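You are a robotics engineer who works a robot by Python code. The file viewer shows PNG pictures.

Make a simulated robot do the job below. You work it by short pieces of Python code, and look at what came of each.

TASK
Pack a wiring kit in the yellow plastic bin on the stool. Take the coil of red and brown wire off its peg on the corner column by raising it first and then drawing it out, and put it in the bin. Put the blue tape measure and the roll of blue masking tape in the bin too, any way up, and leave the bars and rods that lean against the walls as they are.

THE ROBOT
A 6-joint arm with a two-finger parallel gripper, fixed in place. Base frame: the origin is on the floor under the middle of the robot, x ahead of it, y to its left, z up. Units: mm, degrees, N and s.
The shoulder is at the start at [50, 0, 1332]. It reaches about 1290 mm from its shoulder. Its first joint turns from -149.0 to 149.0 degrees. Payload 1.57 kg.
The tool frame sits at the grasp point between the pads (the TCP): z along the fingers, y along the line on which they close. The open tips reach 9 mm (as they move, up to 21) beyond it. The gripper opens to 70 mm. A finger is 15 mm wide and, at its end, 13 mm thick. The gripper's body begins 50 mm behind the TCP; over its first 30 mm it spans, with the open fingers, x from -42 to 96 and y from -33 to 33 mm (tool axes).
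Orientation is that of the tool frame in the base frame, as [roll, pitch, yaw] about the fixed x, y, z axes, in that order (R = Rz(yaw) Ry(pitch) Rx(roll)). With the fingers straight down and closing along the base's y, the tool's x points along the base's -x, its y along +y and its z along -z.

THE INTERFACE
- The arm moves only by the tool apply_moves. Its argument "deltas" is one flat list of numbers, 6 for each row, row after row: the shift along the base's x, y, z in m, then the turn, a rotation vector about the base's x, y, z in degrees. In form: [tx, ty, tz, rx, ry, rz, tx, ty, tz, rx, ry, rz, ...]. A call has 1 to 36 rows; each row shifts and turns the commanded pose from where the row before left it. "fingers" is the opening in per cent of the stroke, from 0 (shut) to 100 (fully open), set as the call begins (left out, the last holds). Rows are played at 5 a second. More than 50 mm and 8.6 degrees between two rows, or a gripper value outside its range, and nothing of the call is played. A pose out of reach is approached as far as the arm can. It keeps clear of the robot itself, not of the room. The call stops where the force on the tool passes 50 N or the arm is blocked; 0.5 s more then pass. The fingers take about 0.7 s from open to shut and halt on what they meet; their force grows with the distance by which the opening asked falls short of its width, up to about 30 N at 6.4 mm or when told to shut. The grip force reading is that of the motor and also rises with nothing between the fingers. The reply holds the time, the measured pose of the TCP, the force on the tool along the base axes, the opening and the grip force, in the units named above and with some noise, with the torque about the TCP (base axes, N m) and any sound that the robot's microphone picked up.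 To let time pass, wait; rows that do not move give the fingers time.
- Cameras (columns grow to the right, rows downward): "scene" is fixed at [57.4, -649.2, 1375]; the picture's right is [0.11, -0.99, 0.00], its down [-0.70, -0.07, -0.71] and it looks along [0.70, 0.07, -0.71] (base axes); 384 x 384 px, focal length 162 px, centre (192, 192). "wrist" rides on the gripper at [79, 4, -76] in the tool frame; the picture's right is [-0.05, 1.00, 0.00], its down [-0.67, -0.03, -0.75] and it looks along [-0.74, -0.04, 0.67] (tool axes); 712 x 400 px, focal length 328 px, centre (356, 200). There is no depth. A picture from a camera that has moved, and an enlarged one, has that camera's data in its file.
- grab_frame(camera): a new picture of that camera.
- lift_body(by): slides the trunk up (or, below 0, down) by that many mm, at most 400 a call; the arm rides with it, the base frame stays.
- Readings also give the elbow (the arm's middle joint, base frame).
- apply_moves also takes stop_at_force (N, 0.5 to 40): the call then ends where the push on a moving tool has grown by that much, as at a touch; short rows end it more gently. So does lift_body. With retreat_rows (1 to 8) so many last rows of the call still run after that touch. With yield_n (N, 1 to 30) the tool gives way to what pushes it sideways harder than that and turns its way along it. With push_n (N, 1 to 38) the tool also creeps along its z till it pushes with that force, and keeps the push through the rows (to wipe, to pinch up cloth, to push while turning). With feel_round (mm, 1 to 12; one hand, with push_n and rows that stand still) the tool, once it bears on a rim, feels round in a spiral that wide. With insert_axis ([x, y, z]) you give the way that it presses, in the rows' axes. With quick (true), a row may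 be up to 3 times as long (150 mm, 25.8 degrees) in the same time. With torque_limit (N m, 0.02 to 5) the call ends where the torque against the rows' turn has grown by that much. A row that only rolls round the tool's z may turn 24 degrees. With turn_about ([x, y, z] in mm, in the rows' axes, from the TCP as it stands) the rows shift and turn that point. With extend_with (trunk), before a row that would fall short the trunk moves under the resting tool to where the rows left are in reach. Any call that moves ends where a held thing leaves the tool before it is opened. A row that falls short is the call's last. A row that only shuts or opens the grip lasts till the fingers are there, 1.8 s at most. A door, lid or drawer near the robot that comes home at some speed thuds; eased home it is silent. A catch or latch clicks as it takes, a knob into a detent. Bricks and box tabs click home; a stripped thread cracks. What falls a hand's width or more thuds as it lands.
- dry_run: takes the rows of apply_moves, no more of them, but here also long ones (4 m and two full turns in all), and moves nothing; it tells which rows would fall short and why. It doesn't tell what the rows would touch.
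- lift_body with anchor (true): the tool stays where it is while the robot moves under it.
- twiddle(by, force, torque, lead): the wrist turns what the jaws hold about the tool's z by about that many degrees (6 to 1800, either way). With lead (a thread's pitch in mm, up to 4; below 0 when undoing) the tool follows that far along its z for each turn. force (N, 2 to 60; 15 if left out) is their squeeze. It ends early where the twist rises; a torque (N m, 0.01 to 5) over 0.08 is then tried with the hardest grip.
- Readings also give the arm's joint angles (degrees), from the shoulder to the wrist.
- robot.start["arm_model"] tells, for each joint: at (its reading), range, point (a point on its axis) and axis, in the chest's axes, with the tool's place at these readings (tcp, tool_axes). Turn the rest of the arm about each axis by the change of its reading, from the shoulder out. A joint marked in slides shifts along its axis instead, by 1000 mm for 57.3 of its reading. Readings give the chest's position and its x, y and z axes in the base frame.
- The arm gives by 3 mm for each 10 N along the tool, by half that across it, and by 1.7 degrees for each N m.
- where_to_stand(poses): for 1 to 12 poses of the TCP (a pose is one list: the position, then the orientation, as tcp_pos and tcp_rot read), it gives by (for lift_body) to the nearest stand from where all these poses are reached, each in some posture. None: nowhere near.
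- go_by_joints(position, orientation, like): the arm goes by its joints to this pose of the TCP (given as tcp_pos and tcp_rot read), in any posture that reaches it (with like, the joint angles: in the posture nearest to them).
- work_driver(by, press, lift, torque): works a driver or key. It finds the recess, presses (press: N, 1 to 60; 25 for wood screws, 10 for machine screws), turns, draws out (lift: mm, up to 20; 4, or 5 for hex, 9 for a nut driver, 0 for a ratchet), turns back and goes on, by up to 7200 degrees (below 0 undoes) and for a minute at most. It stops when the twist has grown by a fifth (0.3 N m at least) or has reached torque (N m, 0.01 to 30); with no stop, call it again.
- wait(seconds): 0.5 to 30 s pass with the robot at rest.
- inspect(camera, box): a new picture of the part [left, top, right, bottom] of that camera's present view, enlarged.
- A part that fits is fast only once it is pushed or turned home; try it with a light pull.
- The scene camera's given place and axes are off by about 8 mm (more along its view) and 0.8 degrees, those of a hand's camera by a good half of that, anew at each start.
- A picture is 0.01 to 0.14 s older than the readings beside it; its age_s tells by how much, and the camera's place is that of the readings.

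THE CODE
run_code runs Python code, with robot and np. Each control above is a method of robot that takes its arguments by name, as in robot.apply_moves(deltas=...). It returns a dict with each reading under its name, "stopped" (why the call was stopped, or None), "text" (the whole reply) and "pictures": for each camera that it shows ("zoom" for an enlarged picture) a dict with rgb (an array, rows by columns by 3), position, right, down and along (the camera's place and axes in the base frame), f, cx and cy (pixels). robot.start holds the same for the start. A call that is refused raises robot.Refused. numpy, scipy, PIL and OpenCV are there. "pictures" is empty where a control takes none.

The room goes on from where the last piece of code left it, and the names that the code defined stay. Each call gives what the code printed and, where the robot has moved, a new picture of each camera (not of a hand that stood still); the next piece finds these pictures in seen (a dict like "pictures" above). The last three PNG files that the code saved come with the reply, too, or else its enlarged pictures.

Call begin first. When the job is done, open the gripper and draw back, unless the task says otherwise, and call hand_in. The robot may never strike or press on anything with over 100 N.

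Request:
begin()

```text
The code runs in /workdir/runs/start0.
t: 0.0
tcp_pos: [618.4, -298.1, 1145.9]
tcp_rot: [180.0, 0.0, 180.0]
ft_force: [0.7, 0.0, 0.2]
moment: [0.0, -0.01, -0.01]
width: 69.6
grip_force: 0.0
joint angles: [27.7, 0.0, 4.6, 4.6, 0.0, -90.0, -27.7]
elbow: [528.9, -253.1, 1329.1]
trunk travel left (down, up): [-827.0, 143.0]
chest position: [0.2, 0.2, 1331.4]
chest axes: [[1.0, 0.0004, 0.0001], [-0.0004, 1.0, 0.0], [-0.0001, 0.0, 1.0]]
at 0 s; pictures: scene, wrist
```

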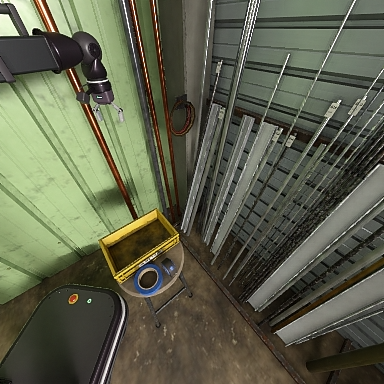

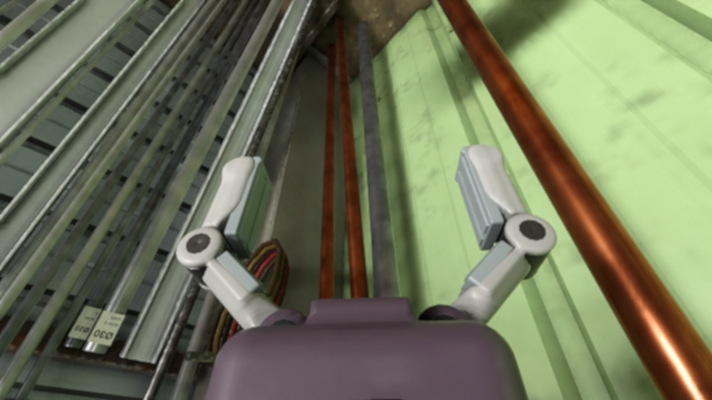

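```python
import numpy as np, json
from PIL import Image
print({k:v for k,v in robot.start.items() if k not in ('pictures','text')})
for k,p in robot.start['pictures'].items():
    print(k,{a:b for a,b in p.items() if a!='rgb'})
r=robot.inspect(camera='scene',box=[140,70,230,160]); Image.fromarray(r['pictures']['zoom']['rgb']).save('a.png')
print({a:b for a,b in r['pictures']['zoom'].items() if a!='rgb'}, r['pictures']['zoom']['rgb'].shape)
r=robot.inspect(camera='scene',box=[85,195,215,335]); Image.fromarray(r['pictures']['zoom']['rgb']).save('b.png')
r=robot.inspect(camera='scene',box=[0,0,384,384]); Image.fromarray(r['pictures']['zoom']['rgb']).save('c.png')
```

```text
{'stopped': None, 't': 0.0, 'tcp_pos': [618.4, -298.1, 1145.9], 'tcp_rot': [180.0, 0.0, 180.0], 'ft_force': [0.7, 0.0, 0.2], 'moment': [0.0, -0.01, -0.01], 'width': 69.6, 'grip_force': 0.0, 'joint angles': [27.7, 0.0, 4.6, 4.6, 0.0, -90.0, -27.7], 'elbow': [528.9, -253.1, 1329.1], 'trunk travel left (down, up)': [-827.0, 143.0], 'chest position': [0.2, 0.2, 1331.4], 'chest axes': [[1.0, 0.0004, 0.0001], [-0.0004, 1.0, 0.0], [-0.0001, 0.0, 1.0]], 'arm_model': {'at': [27.72, 0.01, 4.63, 4.63, -0.02, -89.97, -27.74], 'range': [[-147.0, 147.0], [0.0, 0.0], [0.0, 18.0], [0.0, 18.0], [-164.0, 164.0], [-115.0, 115.0], [-172.0, 172.0]], 'point': [[50.1, 0.0, -109.9], [50.1, 0.0, 0.1], [440.3, -205.1, 0.1], [529.6, -252.0, 0.1], [529.6, -252.0, 0.1], [618.1, -298.5, 0.1], [618.2, -298.5, -64.9]], 'axis': [[-0.0001, 0.0, -1.0], [0.0, 0.0, 0.0], [0.8852, -0.4652, -0.0001], [0.8852, -0.4652, -0.0001], [0.8852, -0.4652, -0.0001], [-0.4652, -0.8852, 0.0004], [0.0003, -0.0006, -1.0]], 'slides': [False, False, True, True, False, False, False], 'tcp': [618.2, -298.6, -186.0], 'tool_axes': [[-1.0, -0.0003, -0.0003], [-0.0003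, 1.0, -0.0006], [0.0003, -0.0006, -1.0]]}}
scene {'position': array([  57.4, -649.2, 1375. ]), 'right': array([ 0.1053, -0.9944,  0.    ]), 'down': array([-0.7027, -0.0744, -0.7076]), 'along': array([ 0.7036,  0.0745, -0.7067]), 'f': 162.3, 'cx': 192.0, 'cy': 192.0, 'age_s': 0.12}
wrist {'position': array([ 539.6, -294.3, 1222.5]), 'right': array([5.190e-02, 9.986e-01, 9.000e-04]), 'down': array([ 0.6657, -0.0353,  0.7454]), 'along': array([ 0.7444, -0.0381, -0.6666]), 'f': 327.6, 'cx': 356.0, 'cy': 200.0, 'age_s': 0.1}
{'position': array([  57.4, -649.2, 1375. ]), 'right': array([ 0.1053, -0.9944,  0.    ]), 'down': array([-0.7027, -0.0744, -0.7076]), 'along': array([ 0.7036,  0.0745, -0.7067]), 'f': 692.7, 'cx': 221.9, 'cy': 520.5, 'age_s': 0.12} (384, 384, 3)
at 0 s; pictures: a.png, b.png, c.png
```

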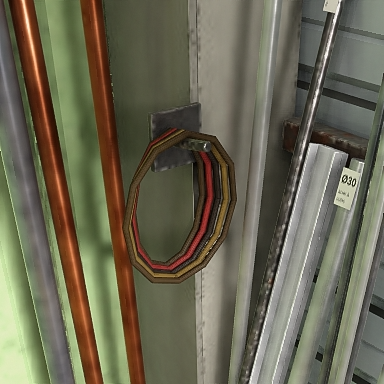

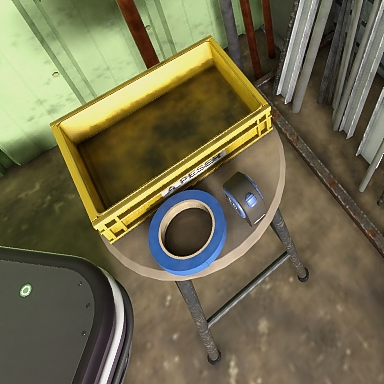

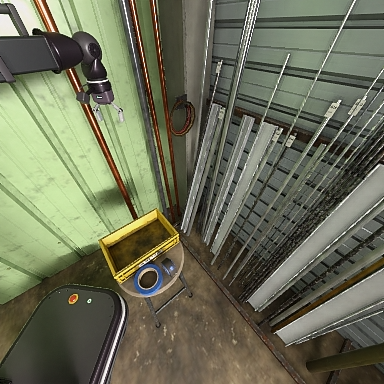

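```python
from scipy.spatial.transform import Rotation as Rot, Slerp
import cv2
np.set_printoptions(precision=1,suppress=True,linewidth=150)
def ray(p,u,v):
    d=np.array(p['along'])+(u-p['cx'])/p['f']*np.array(p['right'])+(v-p['cy'])/p['f']*np.array(p['down'])
    return np.array(p['position'],float),d/np.linalg.norm(d)
def onz(p,u,v,z):
    o,d=ray(p,u,v); return o+d*(z-o[2])/d[2]
def proj(p,X):
    X=np.asarray(X,float)-p['position']; z=X@p['along']
    return np.stack([p['cx']+p['f']*(X@p['right'])/z,p['cy']+p['f']*(X@p['down'])/z],-1)
def tri(obs):
    A=np.zeros((3,3));b=np.zeros(3);rs=[]
    for p,u,v in obs:
        o,d=ray(p,u,v);M=np.eye(3)-np.outer(d,d);A+=M;b+=M@o;rs.append((o,M))
    X=np.linalg.solve(A,b)
    return X,[round(float(np.linalg.norm(M@(X-o))),1) for o,M in rs]
def RR(rpy): return Rot.from_euler('xyz',rpy,degrees=True)
def rpy(R): return R.as_euler('xyz',degrees=True)
S0=robot.start['pictures']['scene'];W0=robot.start['pictures']['wrist']
for n,(u,v) in dict(gw1=(0,303),gw2=(98,250),corner=(180,228),rail1=(185,243),rail2=(300,380),foot1=(158,326),foot2=(190,296),pipe=(137,218),barA=(187,232),barB=(208,243),barC=(215,255),barD=(228,283),barE=(255,308)).items():
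    print(n,onz(S0,u,v,0))
print(tri([(S0,182,118),(W0,262,290)]))
for z in (450,500,550,600,650):
    print(z,'tape',onz(S0,148,279,z),'meas',onz(S0,168,267,z),'bin',[onz(S0,u,v,z+100) for u,v in [(99,240),(157,209),(179,234),(115,277)]])
print(robot.start['text'])
```

```text
gw1 [171.1 736.6   0. ]
gw2 [618.4 244.7   0. ]
corner [ 917.  -439.8    0. ]
rail1 [ 765.2 -510.1    0. ]
rail2 [   21.1 -1255.8     0. ]
foot1 [ 165.4 -413.4    0. ]
foot2 [ 356.1 -602.9    0. ]
pipe [988.6  20.8   0. ]
barA [ 880.1 -513.7   -0. ]
barB [ 787.3 -718.6    0. ]
barC [ 681.9 -782.7    0. ]
barD [ 472.3 -883.2    0. ]
barE [  332.1 -1062.8     0. ]
(array([1043.1, -480.1,  985.6]), [16.6, 16.6])
450 tape [ 311.5 -390.1  450. ] meas [ 382.5 -481.7  450. ] bin [array([449.6, -88.7, 550. ]), array([ 699.1, -352.1,  550. ]), array([ 533.3, -524.1,  550. ]), array([ 276.1, -260.7,  550. ])]
500 tape [ 297.8 -404.1  500. ] meas [ 364.9 -490.8  500. ] bin [array([ 425.8, -122.7,  600. ]), array([ 660.2, -370.1,  600. ]), array([ 504.5, -531.7,  600. ]), array([ 262.9, -284.2,  600. ])]
550 tape [ 284.1 -418.1  550. ] meas [ 347.4 -499.8  550. ] bin [array([ 402.1, -156.6,  650. ]), array([ 621.3, -388.1,  650. ]), array([ 475.6, -539.3,  650. ]), array([ 249.6, -307.8,  650. ])]
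600 tape [ 270.3 -432.1  600. ] meas [ 329.8 -508.9  600. ] bin [array([ 378.3, -190.6,  700. ]), array([ 582.4, -406.2,  700. ]), array([ 446.8, -546.9,  700. ]), array([ 236.4, -331.3,  700. ])]
650 tape [ 256.6 -446.1  650. ] meas [ 312.2 -517.9  650. ] bin [array([ 354.5, -224.6,  750. ]), array([ 543.5, -424.2,  750. ]), array([ 418. , -554.4,  750. ]), array([ 223.1, -354.9,  750. ])]
t: 0.0
tcp_pos: [618.4, -298.1, 1145.9]
tcp_rot: [180.0, 0.0, 180.0]
ft_force: [0.7, 0.0, 0.2]
moment: [0.0, -0.01, -0.01]
width: 69.6
grip_force: 0.0
joint angles: [27.7, 0.0, 4.6, 4.6, 0.0, -90.0, -27.7]
elbow: [528.9, -253.1, 1329.1]
trunk travel left (down, up): [-827.0, 143.0]
chest position: [0.2, 0.2, 1331.4]
chest axes: [[1.0, 0.0004, 0.0001], [-0.0004, 1.0, 0.0], [-0.0001, 0.0, 1.0]]
at 0 s; pictures: none, as the robot has not moved
```

```python
state={'r':robot.start}
def cur():
    r=state['r']; return np.array(r['tcp_pos'],float),RR(r['tcp_rot'])
def rows_to(p1,R1,p0=None,R0=None,step=35,ang=6):
    if p0 is None: p0,R0=cur()
    if R1 is None: R1=R0
    p1=np.array(p1,float); dv=(R1*R0.inv()).as_rotvec(degrees=True); dp=p1-p0
    n=int(max(1,np.ceil(np.linalg.norm(dp)/step),np.ceil(np.linalg.norm(dv)/ang)))
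    return [list(dp/n/1000)+list(dv/n)]*n
def flat(rows): return [float(x) for r in rows for x in r]
def show(r):
    state['r']=r
    print('t',r['t'],'pos',r['tcp_pos'],'rot',r['tcp_rot'],'F',r['ft_force'],'M',r['moment'],'w',r['width'],'g',r['grip_force'],'q',r['joint angles'],'chest',r['chest position'][2],'STOP' if r['stopped'] else '',r['stopped'] or '')
    ex=[l for l in r['text'].split('\n') if not any(l.startswith(k) for k in ('t:','tcp_','ft_force','moment','width','grip_force','joint angles','elbow','trunk travel','chest '))]
    if ex: print('   ',ex)
    return r
def dry(p1,R1=None):
    r=robot.dry_run(deltas=flat(rows_to(p1,R1))); print(r['text']); return r
def mv(p1,R1=None,step=35,ang=6,**kw):
    rows=rows_to(p1,R1,step=step,ang=ang)
    while rows:
        r=show(robot.apply_moves(deltas=flat(rows[:36]),**kw)); rows=rows[36:]
        if r['stopped']: break
    return r
def toolR(az,tilt,roll=0):
    # fingers point down, tilted by `tilt` toward azimuth az; roll 0: the camera is on the near/lower side
    return Rot.from_euler('z',az,degrees=True)*Rot.from_euler('y',-tilt,degrees=True)*RR([180,0,180])*Rot.from_euler('z',roll,degrees=True)
print(toolR(0,30).as_matrix().round(2).tolist())
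dry([618,-298,900])
dry([618,-298,1250])
dry([720,-380,1150],toolR(-15,20))
```

```text
[[-0.87, 0.0, 0.5], [0.0, 1.0, 0.0], [-0.5, 0.0, -0.87]]
would fall short: row 1, 2, 3, 4, 5, 6, 7, 8 (row 1: the arm can't take that pose from this posture; short by 30.0 mm and 0.0 degrees; no clear posture reaches the last pose from here; with extend_with the robot looks for a place from which the rows are in reach)
would fall short: row 1, 2, 3 (row 1: the arm can't take that pose from this posture; short by 35.0 mm and 0.0 degrees; no clear posture reaches the last pose from here; with extend_with the robot looks for a place from which the rows are in reach)
would fall short: row 4, 5 (row 4: the arm can't take that pose from this posture; short by 17.0 mm and 3.0 degrees; no clear posture reaches the last pose from here; it does with the tool turned by [8.0, 29.0, 0.0] degrees about the base axes; with extend_with the robot looks for a place from which the rows are in reach)
at 0 s; pictures: scene, wrist
```

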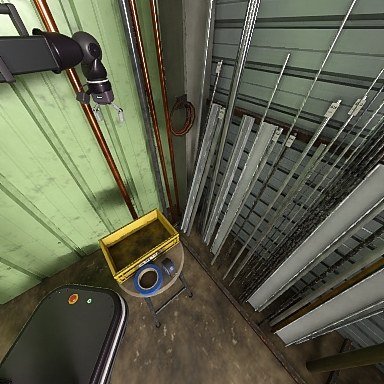

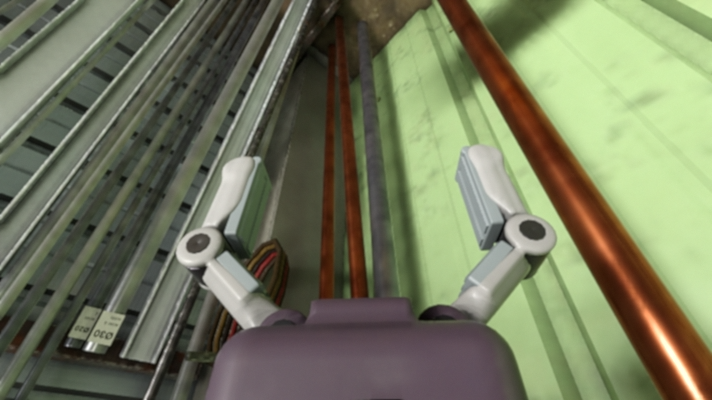

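```python
LW=186.0; SH=np.array([50.,0.])
def wc():
    p,R=cur(); return p-LW*R.as_matrix()[:,2]
def ik(W,R):
    d=np.array(W[:2])-SH; rad=np.linalg.norm(d); az=np.arctan2(d[1],d[0])
    M=(Rot.from_euler('z',-az)*R).as_matrix()
    z=M[:,2]; q6=-np.degrees(np.arccos(np.clip(z[0],-1,1)))
    q5=np.degrees(np.arctan2(z[1],-z[2]))
    B=(Rot.from_euler('x',q5,degrees=True)*Rot.from_euler('y',-(q6+90),degrees=True)*RR([180,0,180])).as_matrix()
    N=B.T@M; q7=np.degrees(np.arctan2(N[1,0],N[0,0]))
    return np.array([rad,-np.degrees(az),q5,q6,q7])
print(ik(wc(),cur()[1]))
def wrows(W1,R1,step=30,ang=5,polar=True):
    p0,R0=cur(); W0=wc()
    if R1 is None: R1=R0
    W1=np.array([W1[0],W1[1],W0[2]],float)
    dv=(R1*R0.inv()).as_rotvec(degrees=True)
    n=int(max(1,np.ceil((np.linalg.norm(W1-W0)+np.radians(np.linalg.norm(dv))*LW)/step),np.ceil(np.linalg.norm(dv)/ang)))
    a0=np.arctan2(*(W0[:2]-SH)[::-1]);a1=np.arctan2(*(W1[:2]-SH)[::-1]);r0=np.linalg.norm(W0[:2]-SH);r1=np.linalg.norm(W1[:2]-SH)
    rows=[];pp=p0
    for i in range(1,n+1):
        s=i/n
        if polar:
            a=a0+(a1-a0)*s;rr=r0+(r1-r0)*s;W=np.array([SH[0]+rr*np.cos(a),rr*np.sin(a),W0[2]])
        else: W=W0+(W1-W0)*s
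        R=Rot.from_rotvec(dv*s,degrees=True)*R0
        p=W+LW*R.as_matrix()[:,2]
        rows.append(list((p-pp)/1000)+list(dv/n));pp=p
    return rows
def wmv(W1,R1=None,step=30,ang=5,polar=True,check=True,**kw):
    rows=wrows(W1,R1,step,ang,polar)
    while rows:
        if check:
            t=robot.dry_run(deltas=flat(rows[:36]))['text']
            if 'would fall short' in t: print('DRY',t); return None
        r=show(robot.apply_moves(deltas=flat(rows[:36]),**kw)); rows=rows[36:]
        if r['stopped']: break
    return r
def lift(by,**kw): return show(robot.lift_body(by=float(by),**kw))
def liftto(z,**kw):
    d=z-cur()[0][2]
    while abs(d)>390:
        r=lift(np.sign(d)*380,**kw)
        if r['stopped']: return r
        d=z-cur()[0][2]
    return lift(d,**kw)
P={}
def snap(name,cam='wrist',save=False):
    P[name]=robot.grab_frame(camera=cam)['pictures'][cam]
    if save: Image.fromarray(P[name]['rgb']).save(name+'.png')
    return P[name]
def zoom(name,box,cam='wrist'):
    P[name]=robot.inspect(camera=cam,box=[int(b) for b in box])['pictures']['zoom']; Image.fromarray(P[name]['rgb']).save(name+'.png'); return P[name]
R1=toolR(-12,22); print(ik([680,-400],R1))
wmv([680,-400],R1)
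snap('w1')
```

```text
[641.8  27.7   0.  -90.  -27.7]
[746.3  32.4   8.  -69.4 -21.9]
t 1.9 pos [748.0, -417.0, 1159.7] rot [-179.8, 21.8, 168.1] F [-0.1, 0.2, -0.3] M [-0.01, 0.0, 0.02] w 69.6 g 0.1 q [32.5, 0.0, 7.7, 7.7, 7.7, -69.6, -21.9] chest 1331.7  
    ["joints allow a turn about the tool's z of: [190.0, -150.0]"]
at 2 s; pictures: scene, wrist
```

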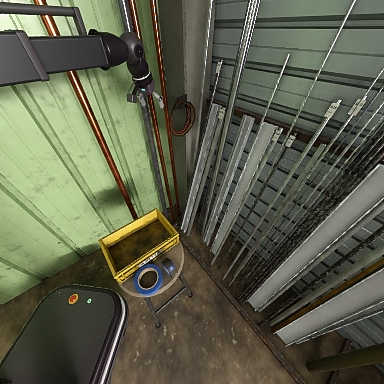

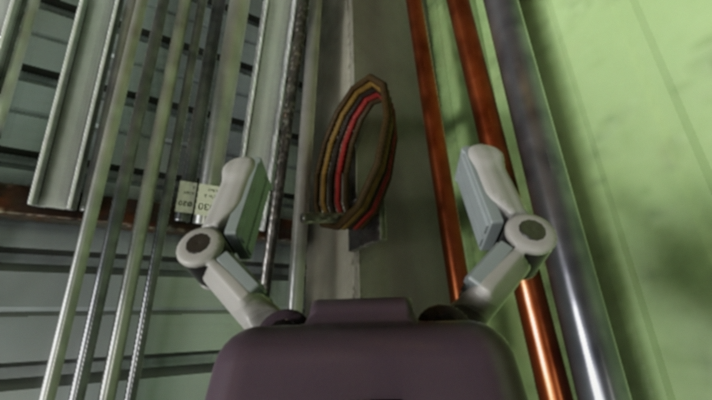

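```python
zoom('z1',[250,60,450,260])
lift(-130)
snap('w2')
zoom('z2',[250,130,450,330])
zoom('s1',[150,85,214,149],'scene')
```

```text
t 3.9 pos [748.8, -414.5, 1030.8] rot [-180.0, 22.2, 168.1] F [0.3, 0.0, 0.3] M [0.02, 0.03, -0.05] w 69.6 g 0.1 q [32.5, 0.0, 7.6, 7.6, 8.1, -69.2, -22.1] chest 1202.9
at 4 s; pictures: scene, wrist, z1.png, z2.png, s1.png
```

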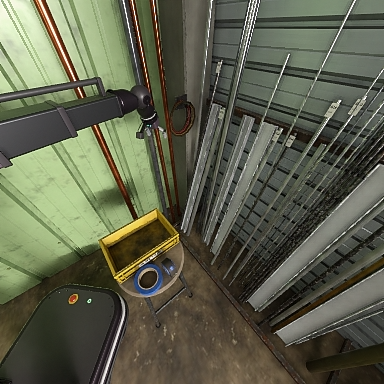

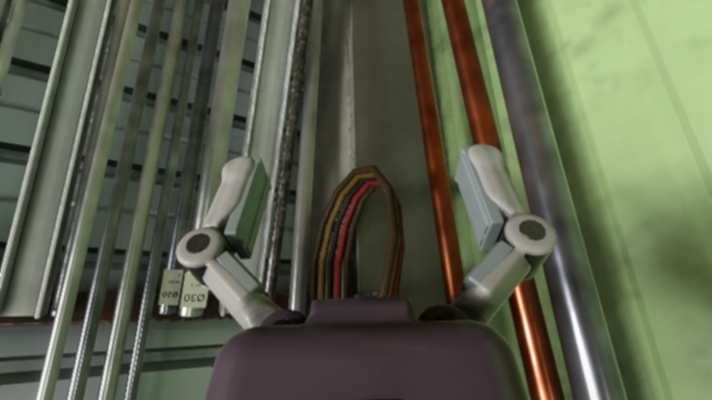

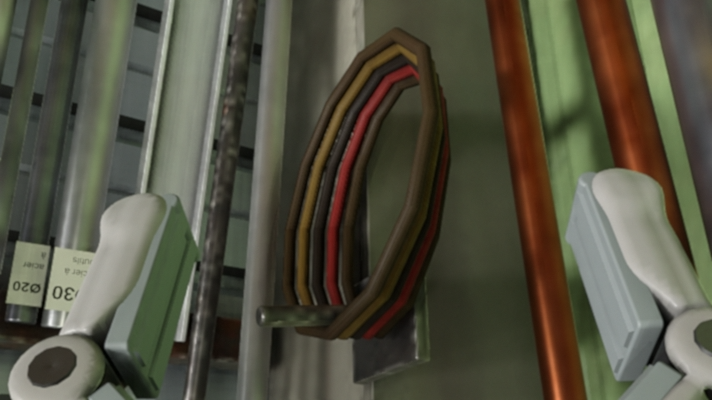

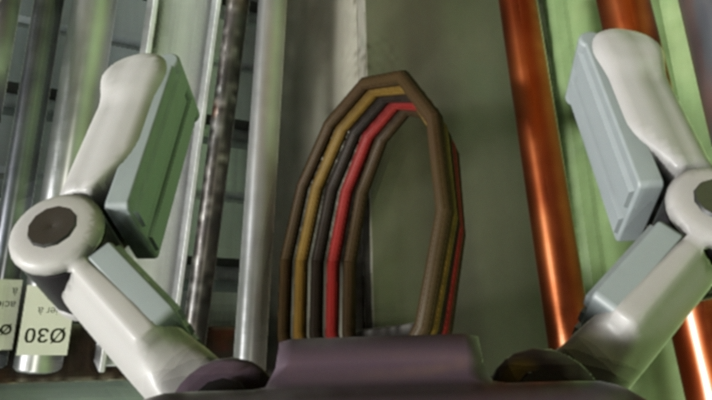

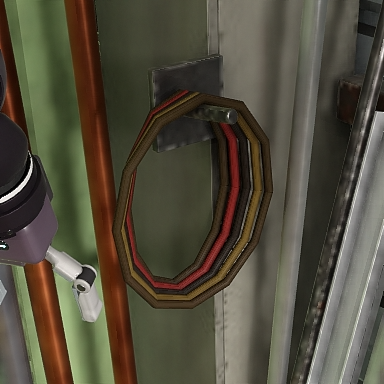

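```python
R1=toolR(-12,45); print(ik([680,-400],R1))
wmv([680,-400],R1)
lift(-40)
snap('w3',save=True)
print(P['w3']['position'],P['w3']['along'])
zoom('z3',[250,80,450,300])
```

```text
[746.3  32.4  19.2 -48.5 -27.8]
t 5.3 pos [807.1, -429.2, 1069.5] rot [179.7, 44.7, 168.0] F [-0.2, 0.1, -1.0] M [0.02, -0.03, -0.02] w 69.6 g 0.1 q [32.5, 0.0, 7.6, 7.6, 19.4, -48.8, -27.8] chest 1200.7  
    ["joints allow a turn about the tool's z of: [200.0, -140.0]"]
t 6.4 pos [807.5, -428.9, 1030.4] rot [179.7, 44.7, 167.9] F [0.0, 0.3, -0.4] M [-0.03, -0.04, 0.02] w 69.6 g 0.0 q [32.6, 0.0, 7.6, 7.6, 19.4, -48.8, -27.8] chest 1162.6  
[ 700.5 -401.7 1028.8] [ 1.  -0.2  0.1]
at 6 s; pictures: scene, wrist, w3.png, z3.png
```

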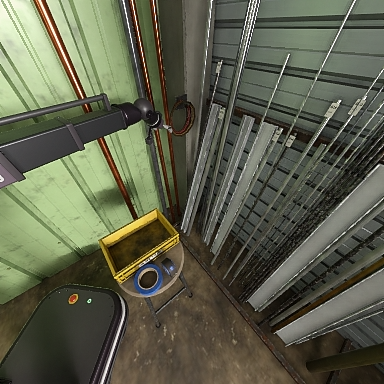

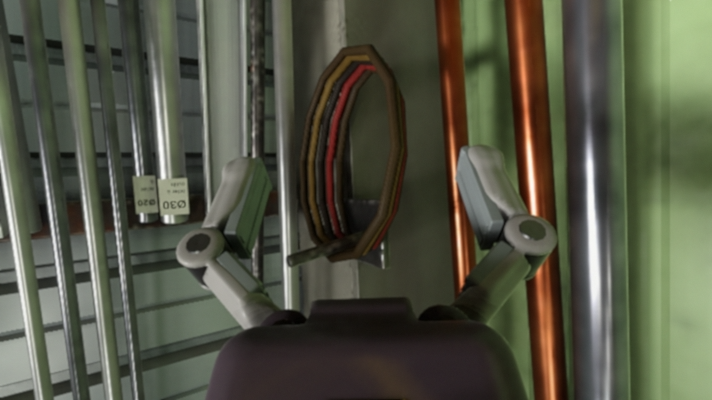

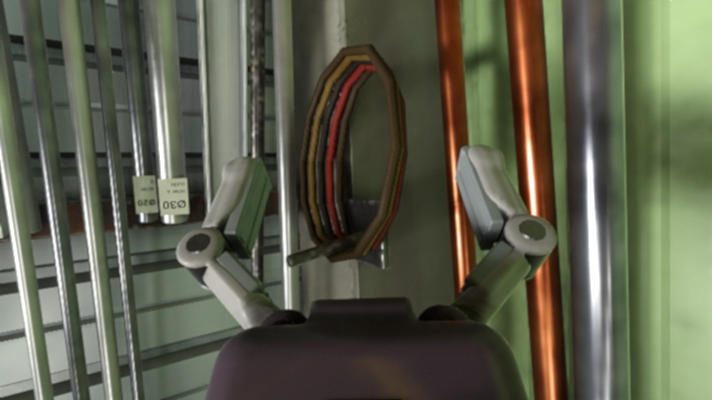

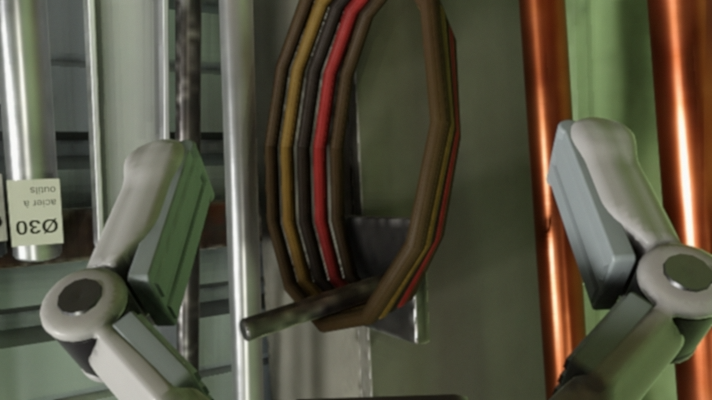

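```python
print('tip',tri([(P['z1'],263,316),(P['z3'],247,328)]),tri([(P['z1'],263,316),(P['z3'],247,328),(P['s1'],230,117)]))
print('plate top right(img)',tri([(P['z1'],429,358),(P['z3'],428,342)]),tri([(P['z1'],429,358),(P['z3'],428,342),(P['s1'],150,70)]))
print('label30',tri([(P['z2'],45,320),(P['z3'],36,212),(P['z1'],68,280)]))
print('coil bottom',tri([(P['z1'],396,28),(P['z2'],405,70),(P['w3'],371,44)]))
Image.fromarray(P['s1']['rgb']).resize((1152,1152),Image.BICUBIC).save('a.png')
```

```text
tip (array([ 967.4, -532.1, 1095.3]), [0.3, 0.3]) (array([ 971. , -533.5, 1096.7]), [2.4, 0.9, 3.0])
plate top right(img) (array([1017.9, -450. , 1113.6]), [0.6, 0.6]) (array([1029.1, -452.3, 1115.4]), [4.6, 1.1, 3.7])
label30 (array([1027.5, -711.4, 1034. ]), [1.9, 2.5, 1.4])
coil bottom (array([ 974.3, -452.8,  912.1]), [0.6, 2.0, 1.6])
at 6 s; pictures: a.png
```

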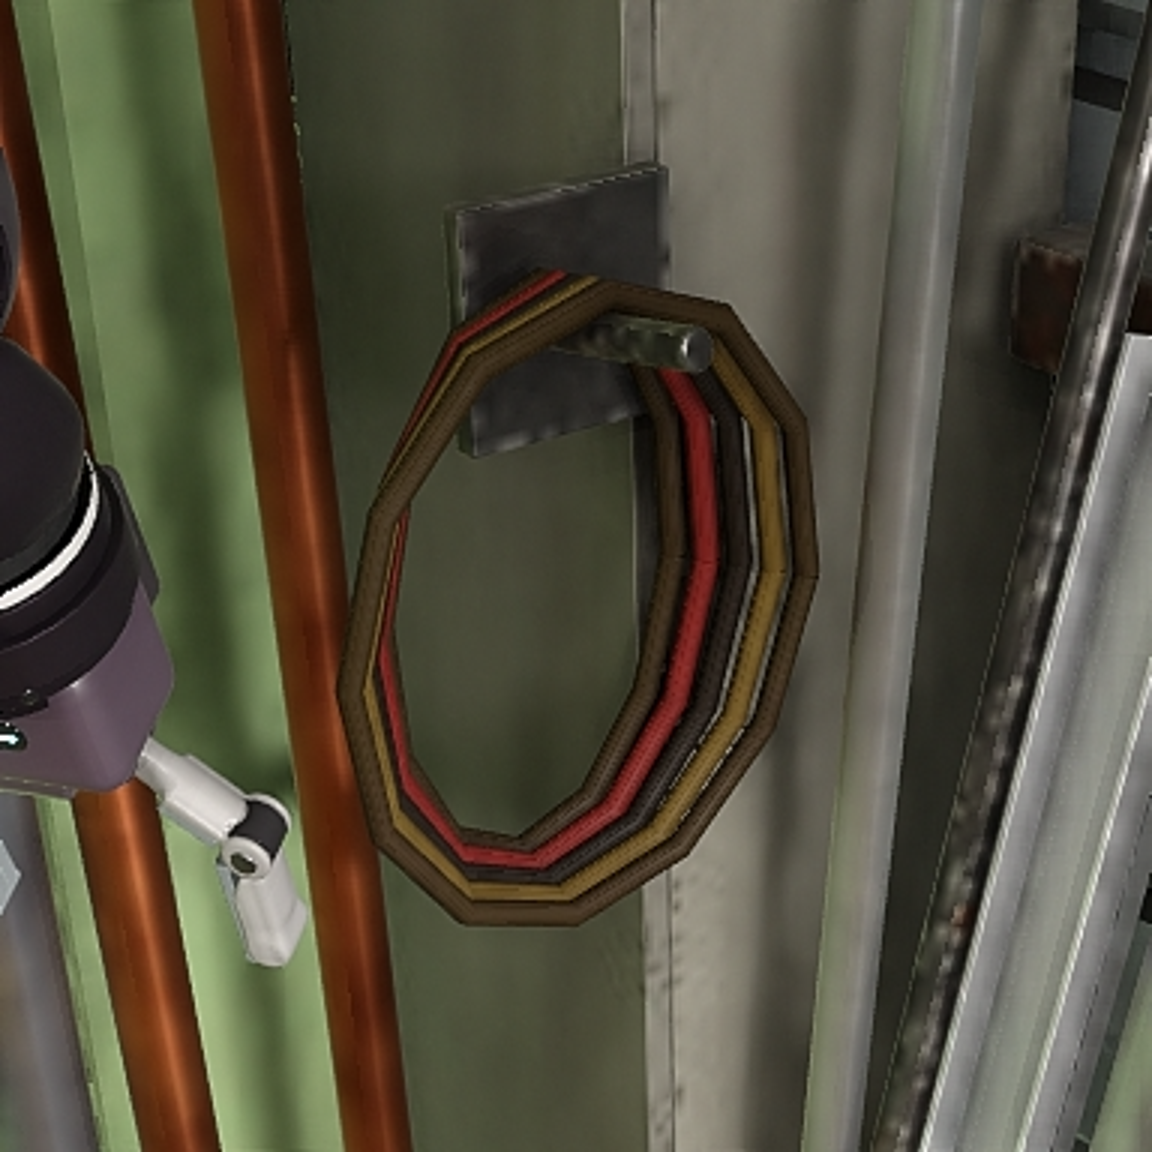

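```python
R1=toolR(20,45); print(ik([690,-585],R1))
wmv([690,-585],R1)
snap('w4')
print(P['w4']['position'],P['w4']['along'])
im=Image.fromarray(P['w4']['rgb']).crop((200,0,520,320)).resize((1280,1280),Image.BICUBIC).save('a.png')
```

```text
[867.1  42.4  41.6 -70.9 -69.7]
t 8.9 pos [813.8, -538.6, 1030.6] rot [-179.7, 45.0, -159.8] F [-0.2, -1.0, 0.4] M [-0.02, 0.0, 0.01] w 69.6 g 0.0 q [42.4, 0.0, 11.1, 11.1, 41.5, -70.8, -69.9] chest 1162.2  
    ["joints allow a turn about the tool's z of: [240.0, -100.0]"]
[ 709.  -574.2 1027.3] [1.  0.3 0.1]
at 9 s; pictures: scene, wrist, a.png
```

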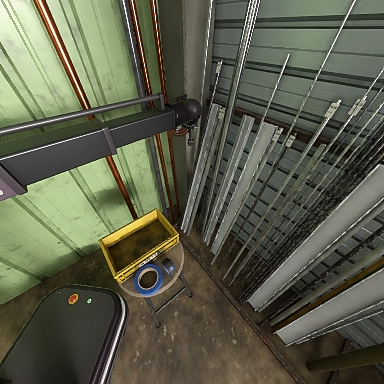

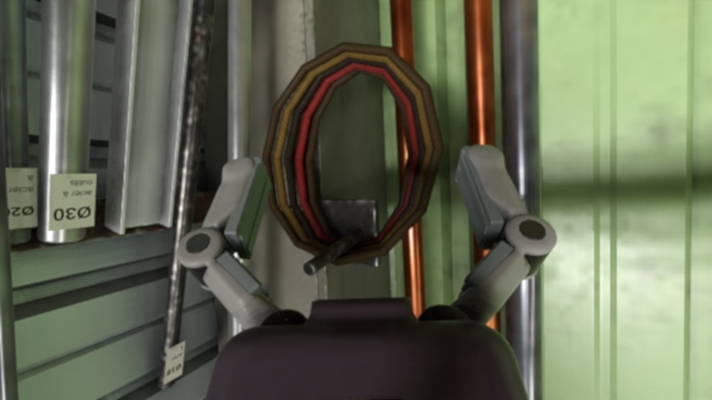

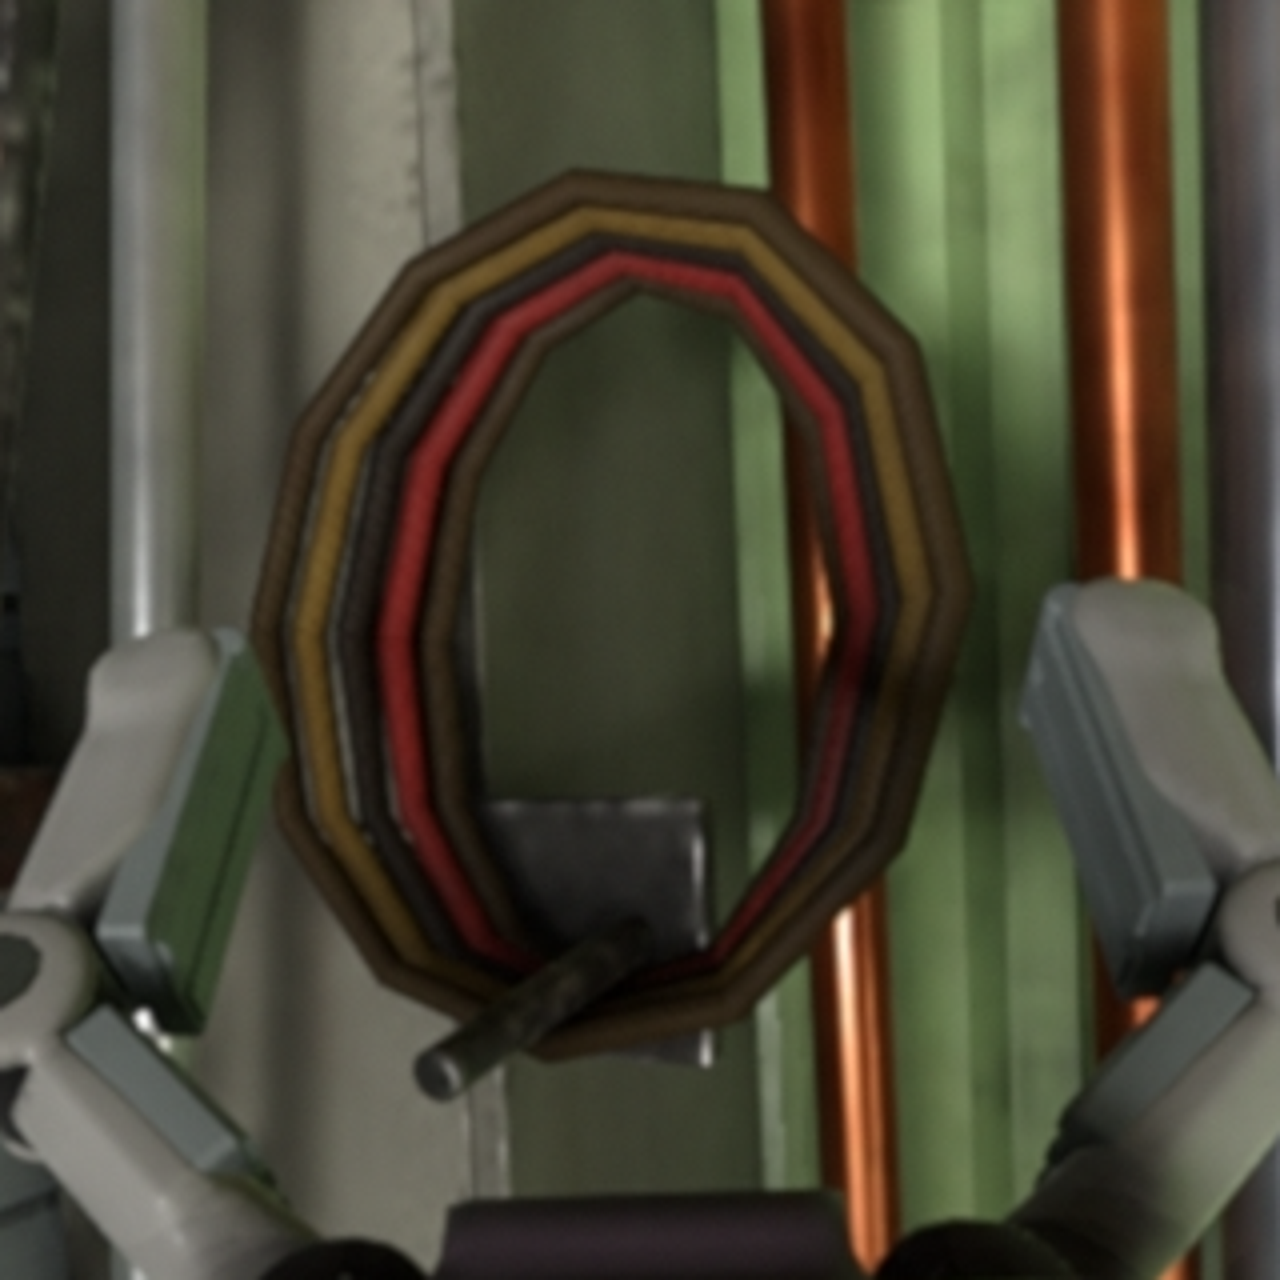

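```python
def w4(u,v): return (P['w4'],200+u/4,v/4)
def s1(u,v): return (P['s1'],u/3,v/3)
def z3(u,v): return (P['z3'],u,v)
def z1(u,v): return (P['z1'],u,v)
def z2(u,v): return (P['z2'],u,v)
def su(X): return np.array([(X[0]-X[1])/2**.5,(X[0]+X[1])/2**.5,X[2]])
V={'top':[w4(550,1040),s1(608,297),z3(325,322)],'far1':[w4(392,968),s1(718,317),z3(290,295)],'far2':[w4(292,818),s1(793,422),z3(272,235)],
'far3':[w4(272,628),s1(803,573),z3(271,148),z2(287,262)],'far4':[w4(308,430),s1(765,730),z3(281,60)],'far5':[w4(415,278),s1(683,847),z2(329,125)],
'bot':[w4(577,188),s1(575,913),z2(365,83)],'near5':[w4(762,207),s1(470,912),z2(403,78),z1(396,34)],'near4':[w4(900,352),s1(392,840),z2(433,120),z1(423,50)],
'near3':[w4(952,592),s1(352,693),z3(441,122),z2(442,210),z1(433,118)],'near2':[w4(888,845),s1(383,517),z3(420,235),z1(411,225)],'near1':[w4(738,1005),s1(478,375),z3(368,313),z1(370,305)],
'tip':[w4(438,1075),z3(247,328),z1(263,316)],'plateTL':[w4(712,1066),z3(428,342),z1(429,358)],'plateBL':[w4(703,800),z3(424,220),s1(472,455)],
'red_far3':[w4(398,640),z3(320,148),z2(332,260)],'back_far3':[w4(440,640),z3(337,148),z2(349,260)],'red_near3':[w4(862,610),z3(456,135),z2(461,225)]}
VX={}
for k,o in V.items():
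    X,e=tri(o);VX[k]=X;print(k,X,su(X),e)
```

```text
top [1005.3 -502.9 1101.1] [1066.4  355.2 1101.1] [3.5, 2.7, 1.8]
far1 [1033.9 -533.8 1088.7] [1108.5  353.6 1088.7] [4.5, 1.9, 2.9]
far2 [1057.3 -554.5 1052.6] [1139.7  355.6 1052.6] [5.3, 1.5, 4.1]
far3 [1069.3 -557.2  999.1] [1150.1  362.1  999.1] [2.7, 3.5, 1.3, 2.5]
far4 [1065.7 -545.2  946.9] [1139.1  368.1  946.9] [1.7, 3.6, 3.2]
far5 [1043.2 -518.5  913.5] [1104.2  371.   913.5] [1.1, 4.0, 3.3]
bot [1010.9 -484.5  901.6] [1057.5  372.2  901.6] [1.3, 5.1, 3.8]
near5 [ 975.4 -453.9  917.3] [1010.6  368.7  917.3] [1.8, 5.5, 2.8, 0.9]
near4 [ 951.9 -434.7  953. ] [980.4 365.7 953. ] [1.3, 4.8, 2.2, 1.5]
near3 [ 942.7 -430.  1003.2] [ 970.7  362.5 1003.2] [1.9, 4.8, 0.5, 4.2, 0.9]
near2 [ 954.2 -442.2 1054.3] [ 987.4  362.  1054.3] [4.1, 2.0, 4.3, 4.6]
near1 [ 971.  -470.1 1090.1] [1019.1  354.2 1090.1] [4.5, 1.2, 2.6, 4.0]
tip [ 967.7 -532.3 1095.3] [1060.7  307.9 1095.3] [0.1, 0.3, 0.3]
plateTL [1021.6 -451.2 1114.2] [1041.5  403.3 1114.2] [1.8, 0.4, 2.0]
plateBL [1030.4 -452.5 1047.9] [1048.6  408.7 1047.9] [3.0, 0.2, 3.1]
red_far3 [1061.4 -522.6 1000.8] [1120.1  381.  1000.8] [1.0, 1.6, 2.3]
back_far3 [1061.9 -511.3 1001.3] [1112.4  389.4 1001.3] [0.7, 1.7, 2.1]
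red_near3 [ 979.3 -428.1 1002.4] [ 995.2  389.7 1002.4] [0.8, 3.6, 3.4]
at 9 s; pictures: none, as the robot has not moved
```

```python
def plane_of(p,a,b):
    o,d1=ray(p,*a);_,d2=ray(p,*b);n=np.cross(d1,d2);n/=np.linalg.norm(n);return n,n@o
def line_at(obs,z):
    A=[];B=[]
    for p,a,b in obs:
        n,c=plane_of(p,a,b);A.append(n[:2]);B.append(c-n[2]*z)
    xy=np.linalg.lstsq(np.array(A),np.array(B),rcond=None)[0];return np.array([*xy,z])
def W4(a,b): return (P['w4'],(200+a[0]/4,a[1]/4),(200+b[0]/4,b[1]/4))
def SS(a,b): return (P['s1'],(a[0]/3,a[1]/3),(b[0]/3,b[1]/3))
L={'darkL':[W4((716,0),(762,1180)),SS((290,0),(410,1150))],
'corner':[W4((455,0),(505,1180)),(P['w3'],(346,0),(358,290))],
'cu1':[W4((805,0),(865,1180)),(P['w3'],(447,0),(464,280))],
'cu2':[W4((1112,0),(1130,570)),(P['w3'],(524,0),(549,399))],
'galv':[(P['w4'],(517,0),(523,300)),(P['w3'],(585,0),(595,399))],
'silver':[W4((160,0),(160,620)),(P['w3'],(282,0),(291,300))],
'thread':[(P['w4'],(203,0),(170,340)),(P['w3'],(256,0),(257,270))],
}
for k,o in L.items():
    print(k,[su(line_at(o,z)) for z in (900,1100)],line_at(o,1000))
```

```text
darkL [array([1096.1,  561.2,  900. ]), array([1094.2,  561.8, 1100. ])] [1171.4 -377.3 1000. ]
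corner [array([1111.1,  406.7,  900. ]), array([1110.2,  406.2, 1100. ])] [1072.8 -497.9 1000. ]
cu1 [array([1038.2,  494.1,  900. ]), array([1034.9,  500.5, 1100. ])] [1084.6 -381.3 1000. ]
cu2 [array([950.5, 491.2, 900. ]), array([ 948.3,  504.7, 1100. ])] [1023.4 -319.2 1000. ]
galv [array([912.6, 510.1, 900. ]), array([ 910.3,  512.9, 1100. ])] [1006.2 -282.8 1000. ]
silver [array([1165.8,  348.2,  900. ]), array([1181.5,  349.2, 1100. ])] [1076.5 -583.3 1000. ]
thread [array([1197.7,  322.7,  900. ]), array([1251.2,  325.7, 1100. ])] [1095.1 -636.6 1000. ]
at 9 s; pictures: none, as the robot has not moved
```

```python
R1=toolR(-45,0,0); wmv([520,-440],R1)
R1=toolR(-135,42,180); print(ik([520,-300],R1))
wmv([520,-300],R1)
snap('b1'); print(P['b1']['position'],P['b1']['along'])
```

```text
t 12.7 pos [519.9, -441.7, 974.4] rot [-179.7, 0.1, 134.8] F [0.1, -0.4, 0.6] M [0.01, 0.0, 0.01] w 69.6 g 0.0 q [43.1, 0.0, 4.7, 4.7, -0.3, -89.9, 2.2] chest 1160.9  
    ["joints allow a turn about the tool's z of: [170.0, -170.0]"]
[557.6  32.6 -41.3 -98.3 -80.7]
t 17.1 pos [430.4, -387.1, 1024.2] rot [179.9, -42.0, -134.9] F [0.5, 0.0, -0.7] M [-0.02, -0.01, -0.03] w 69.6 g 0.1 q [32.6, 0.0, 2.2, 2.2, -41.4, -98.3, -80.6] chest 1161.1  
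    ["joints allow a turn about the tool's z of: [250.0, -90.0]"]
[ 422.6 -390.4 1133.4] [ 0.1  0.  -1. ]
at 17 s; pictures: scene, wrist
```

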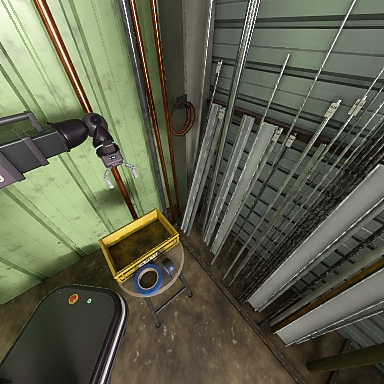

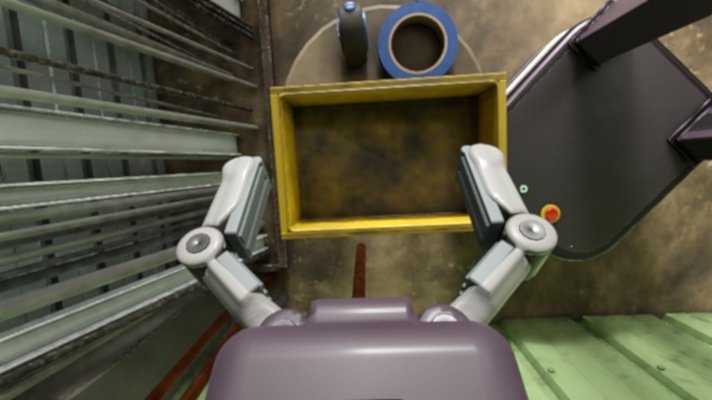

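```python
Image.fromarray(P['b1']['rgb']).crop((250,0,530,260)).resize((1120,1040),Image.BICUBIC).save('a.png')
wmv([415,-405],None)
snap('b2'); print(P['b2']['position'],P['b2']['along'])
Image.fromarray(P['b2']['rgb']).crop((250,60,530,320)).resize((1120,1040),Image.BICUBIC).save('b.png')
```

```text
t 18.5 pos [329.4, -493.3, 1022.5] rot [-180.0, -41.9, -135.2] F [0.5, -0.6, 0.3] M [-0.01, -0.01, 0.0] w 69.6 g 0.1 q [47.9, 0.0, 1.9, 1.9, -42.0, -88.2, -92.1] chest 1161.1  
    ["joints allow a turn about the tool's z of: [260.0, -80.0]"]
[ 320.7 -495.5 1133.3] [ 0.1  0.  -1. ]
at 19 s; pictures: scene, wrist, a.png, b.png
```

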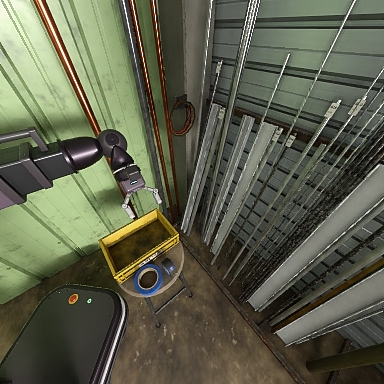

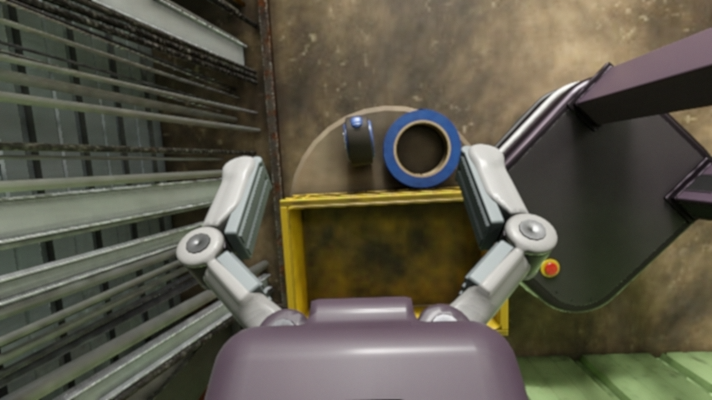

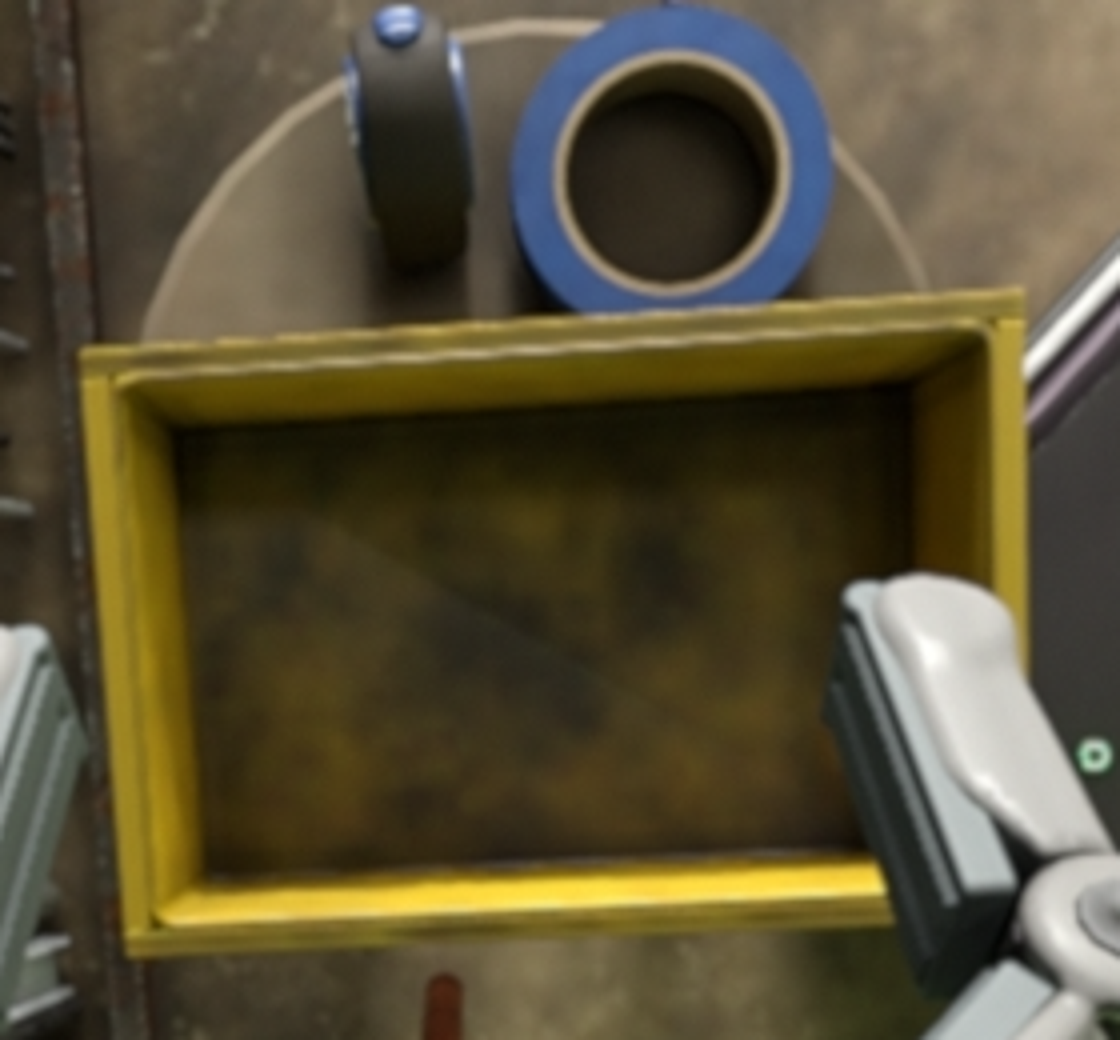

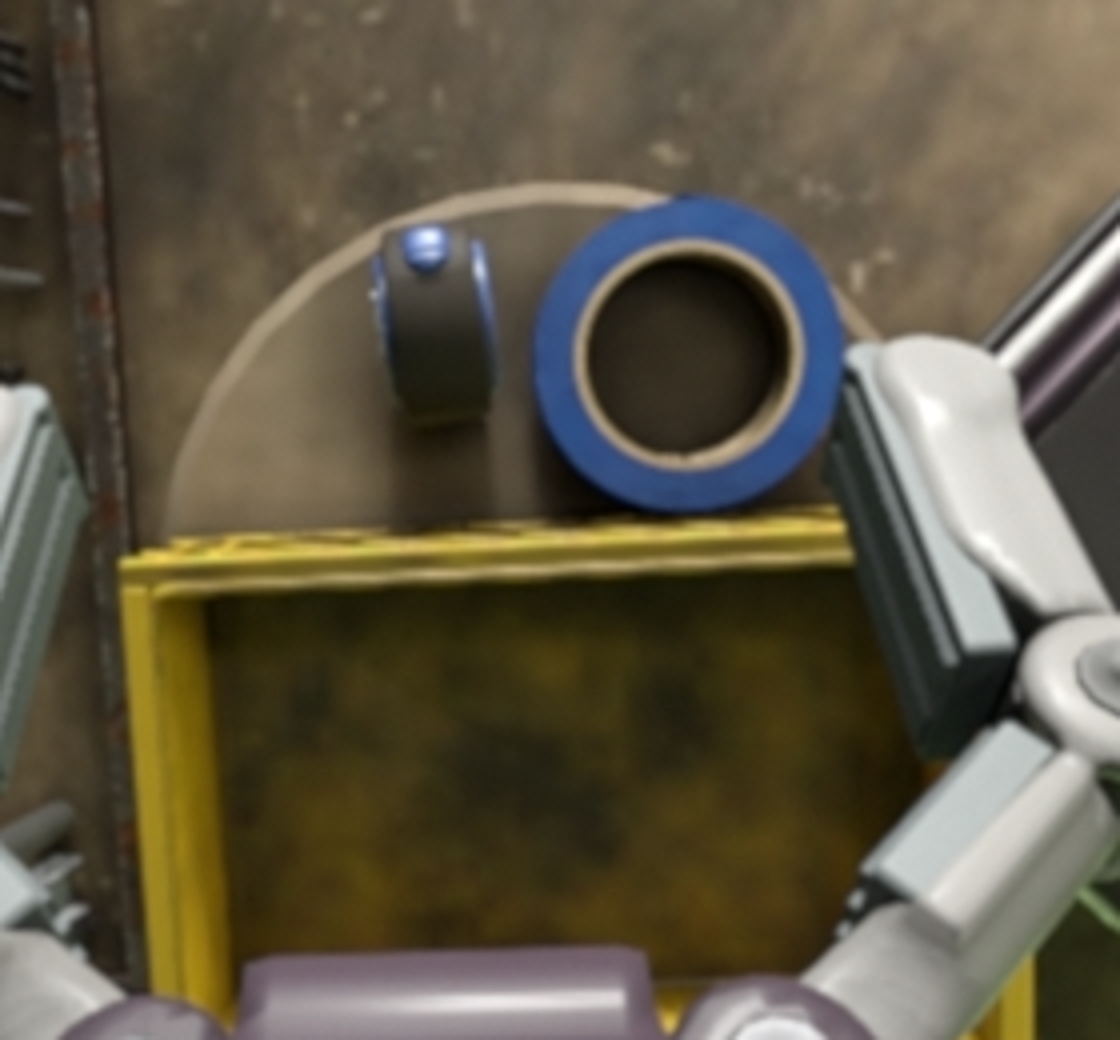

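```python
def b1(u,v): return (P['b1'],250+u/4,v/4)
def b2(u,v): return (P['b2'],250+u/4,60+v/4)
V={'rim_o1':[b1(80,349),b2(120,560)],'floor1':[b1(178,430),b2(208,600)],'button':[b1(399,24),b2(425,247)],'roll_c':[b1(672,174),b2(689,354)],'spot':[b1(650,570),b2(670,705)],'rim_o3':[(P['b1'],506,72),(S0,115,277)],'rim_o1s':[b1(80,349),(S0,179,234)]}
for k,o in V.items():
    X,e=tri(o);VX[k]=X;print(k,X,su(X),e)
zr=VX['rim_o1'][2]
for k,(u,v) in dict(o1=(80,349),o2=(1022,288),o4=(128,957),i1=(120,388),i2=(988,330),i4=(160,922)).items():
    X=onz(*b1(u,v),zr);print(k,X,su(X))
for zf in (590,600,610):
  print(zf,[su(onz(*b1(u,v),zf)) for u,v in [(178,430),(912,385),(203,878)]])
zt=VX['roll_c'][2]
print('roll',[su(onz(*b2(u,v),zt)) for u,v in [(535,354),(845,354),(689,196),(689,512),(588,354),(790,354)]])
```

```text
rim_o1 [ 434.1 -549.   704.8] [695.1 -81.2 704.8] [0.3, 0.3]
floor1 [ 433.1 -520.2  665.4] [674.1 -61.6 665.4] [0.3, 0.3]
button [ 289.6 -544.3  690.8] [ 589.7 -180.1  690.8] [0.2, 0.2]
roll_c [ 250.7 -452.8  652.2] [ 497.5 -142.9  652.2] [0.1, 0.1]
spot [ 350.5 -362.2  626.1] [503.9  -8.3 626.1] [0.9, 0.9]
rim_o3 [ 230.1 -343.3  724.2] [405.4 -80.  724.2] [0.5, 0.5]
rim_o1s [ 435.8 -547.4  715.3] [695.3 -79.  715.3] [2.7, 2.7]
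o1 [ 434.3 -549.2  704.8] [695.4 -81.2 704.8]
o2 [ 221.7 -342.   704.8] [398.6 -85.  704.8]
o4 [ 572.9 -407.1  704.8] [693.  117.2 704.8]
i1 [ 434.8 -531.6  704.8] [683.3 -68.5 704.8]
i2 [ 237.7 -340.7  704.8] [409.  -72.9 704.8]
i4 [ 556.6 -407.1  704.8] [681.4 105.7 704.8]
590 [array([689.7, -75.2, 590. ]), array([394.3, -78.7, 590. ]), array([690.5, 109.7, 590. ])]
600 [array([687.6, -73.4, 600. ]), array([397.6, -76.8, 600. ]), array([688.3, 108.1, 600. ])]
610 [array([685.5, -71.6, 610. ]), array([401., -75., 610.]), array([686.2, 106.5, 610. ])]
roll [array([ 552.7, -145.3,  652.2]), array([ 441.7, -140.5,  652.2]), array([ 496.2, -198.6,  652.2]), array([498.4, -85.8, 652.2]), array([ 533.6, -144.5,  652.2]), array([ 461.2, -141.4,  652.2])]
at 19 s; pictures: none, as the robot has not moved
```

```python
wmv([520,-380],toolR(-40,0,0))
R1=toolR(0,45); print(ik([740,-440],R1))
wmv([740,-440],R1)
snap('c1');print(P['c1']['position'],P['c1']['along'])
Image.fromarray(P['c1']['rgb']).crop((180,0,500,320)).resize((1280,1280),Image.BICUBIC).save('a.png')
```

```text
t 22.9 pos [519.2, -380.3, 975.4] rot [-180.0, -0.2, 140.2] F [-0.4, 0.2, 0.1] M [-0.02, 0.0, -0.02] w 69.6 g 0.1 q [39.0, 0.0, 3.6, 3.6, 0.0, -90.3, 0.7] chest 1160.8  
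    ["joints allow a turn about the tool's z of: [170.0, -170.0]"]
[818.4  32.5  28.3 -53.4 -42. ]
t 26.4 pos [871.1, -439.9, 1030.1] rot [-179.8, 45.2, 179.9] F [-0.8, 0.4, 1.2] M [0.01, 0.01, 0.0] w 69.6 g 0.0 q [32.6, 0.0, 9.7, 9.7, 28.3, -53.2, -42.0] chest 1161.1  
    ["joints allow a turn about the tool's z of: [210.0, -130.0]"]
[ 760.4 -435.5 1028.6] [ 1.  -0.   0.1]
at 26 s; pictures: scene, wrist, a.png
```

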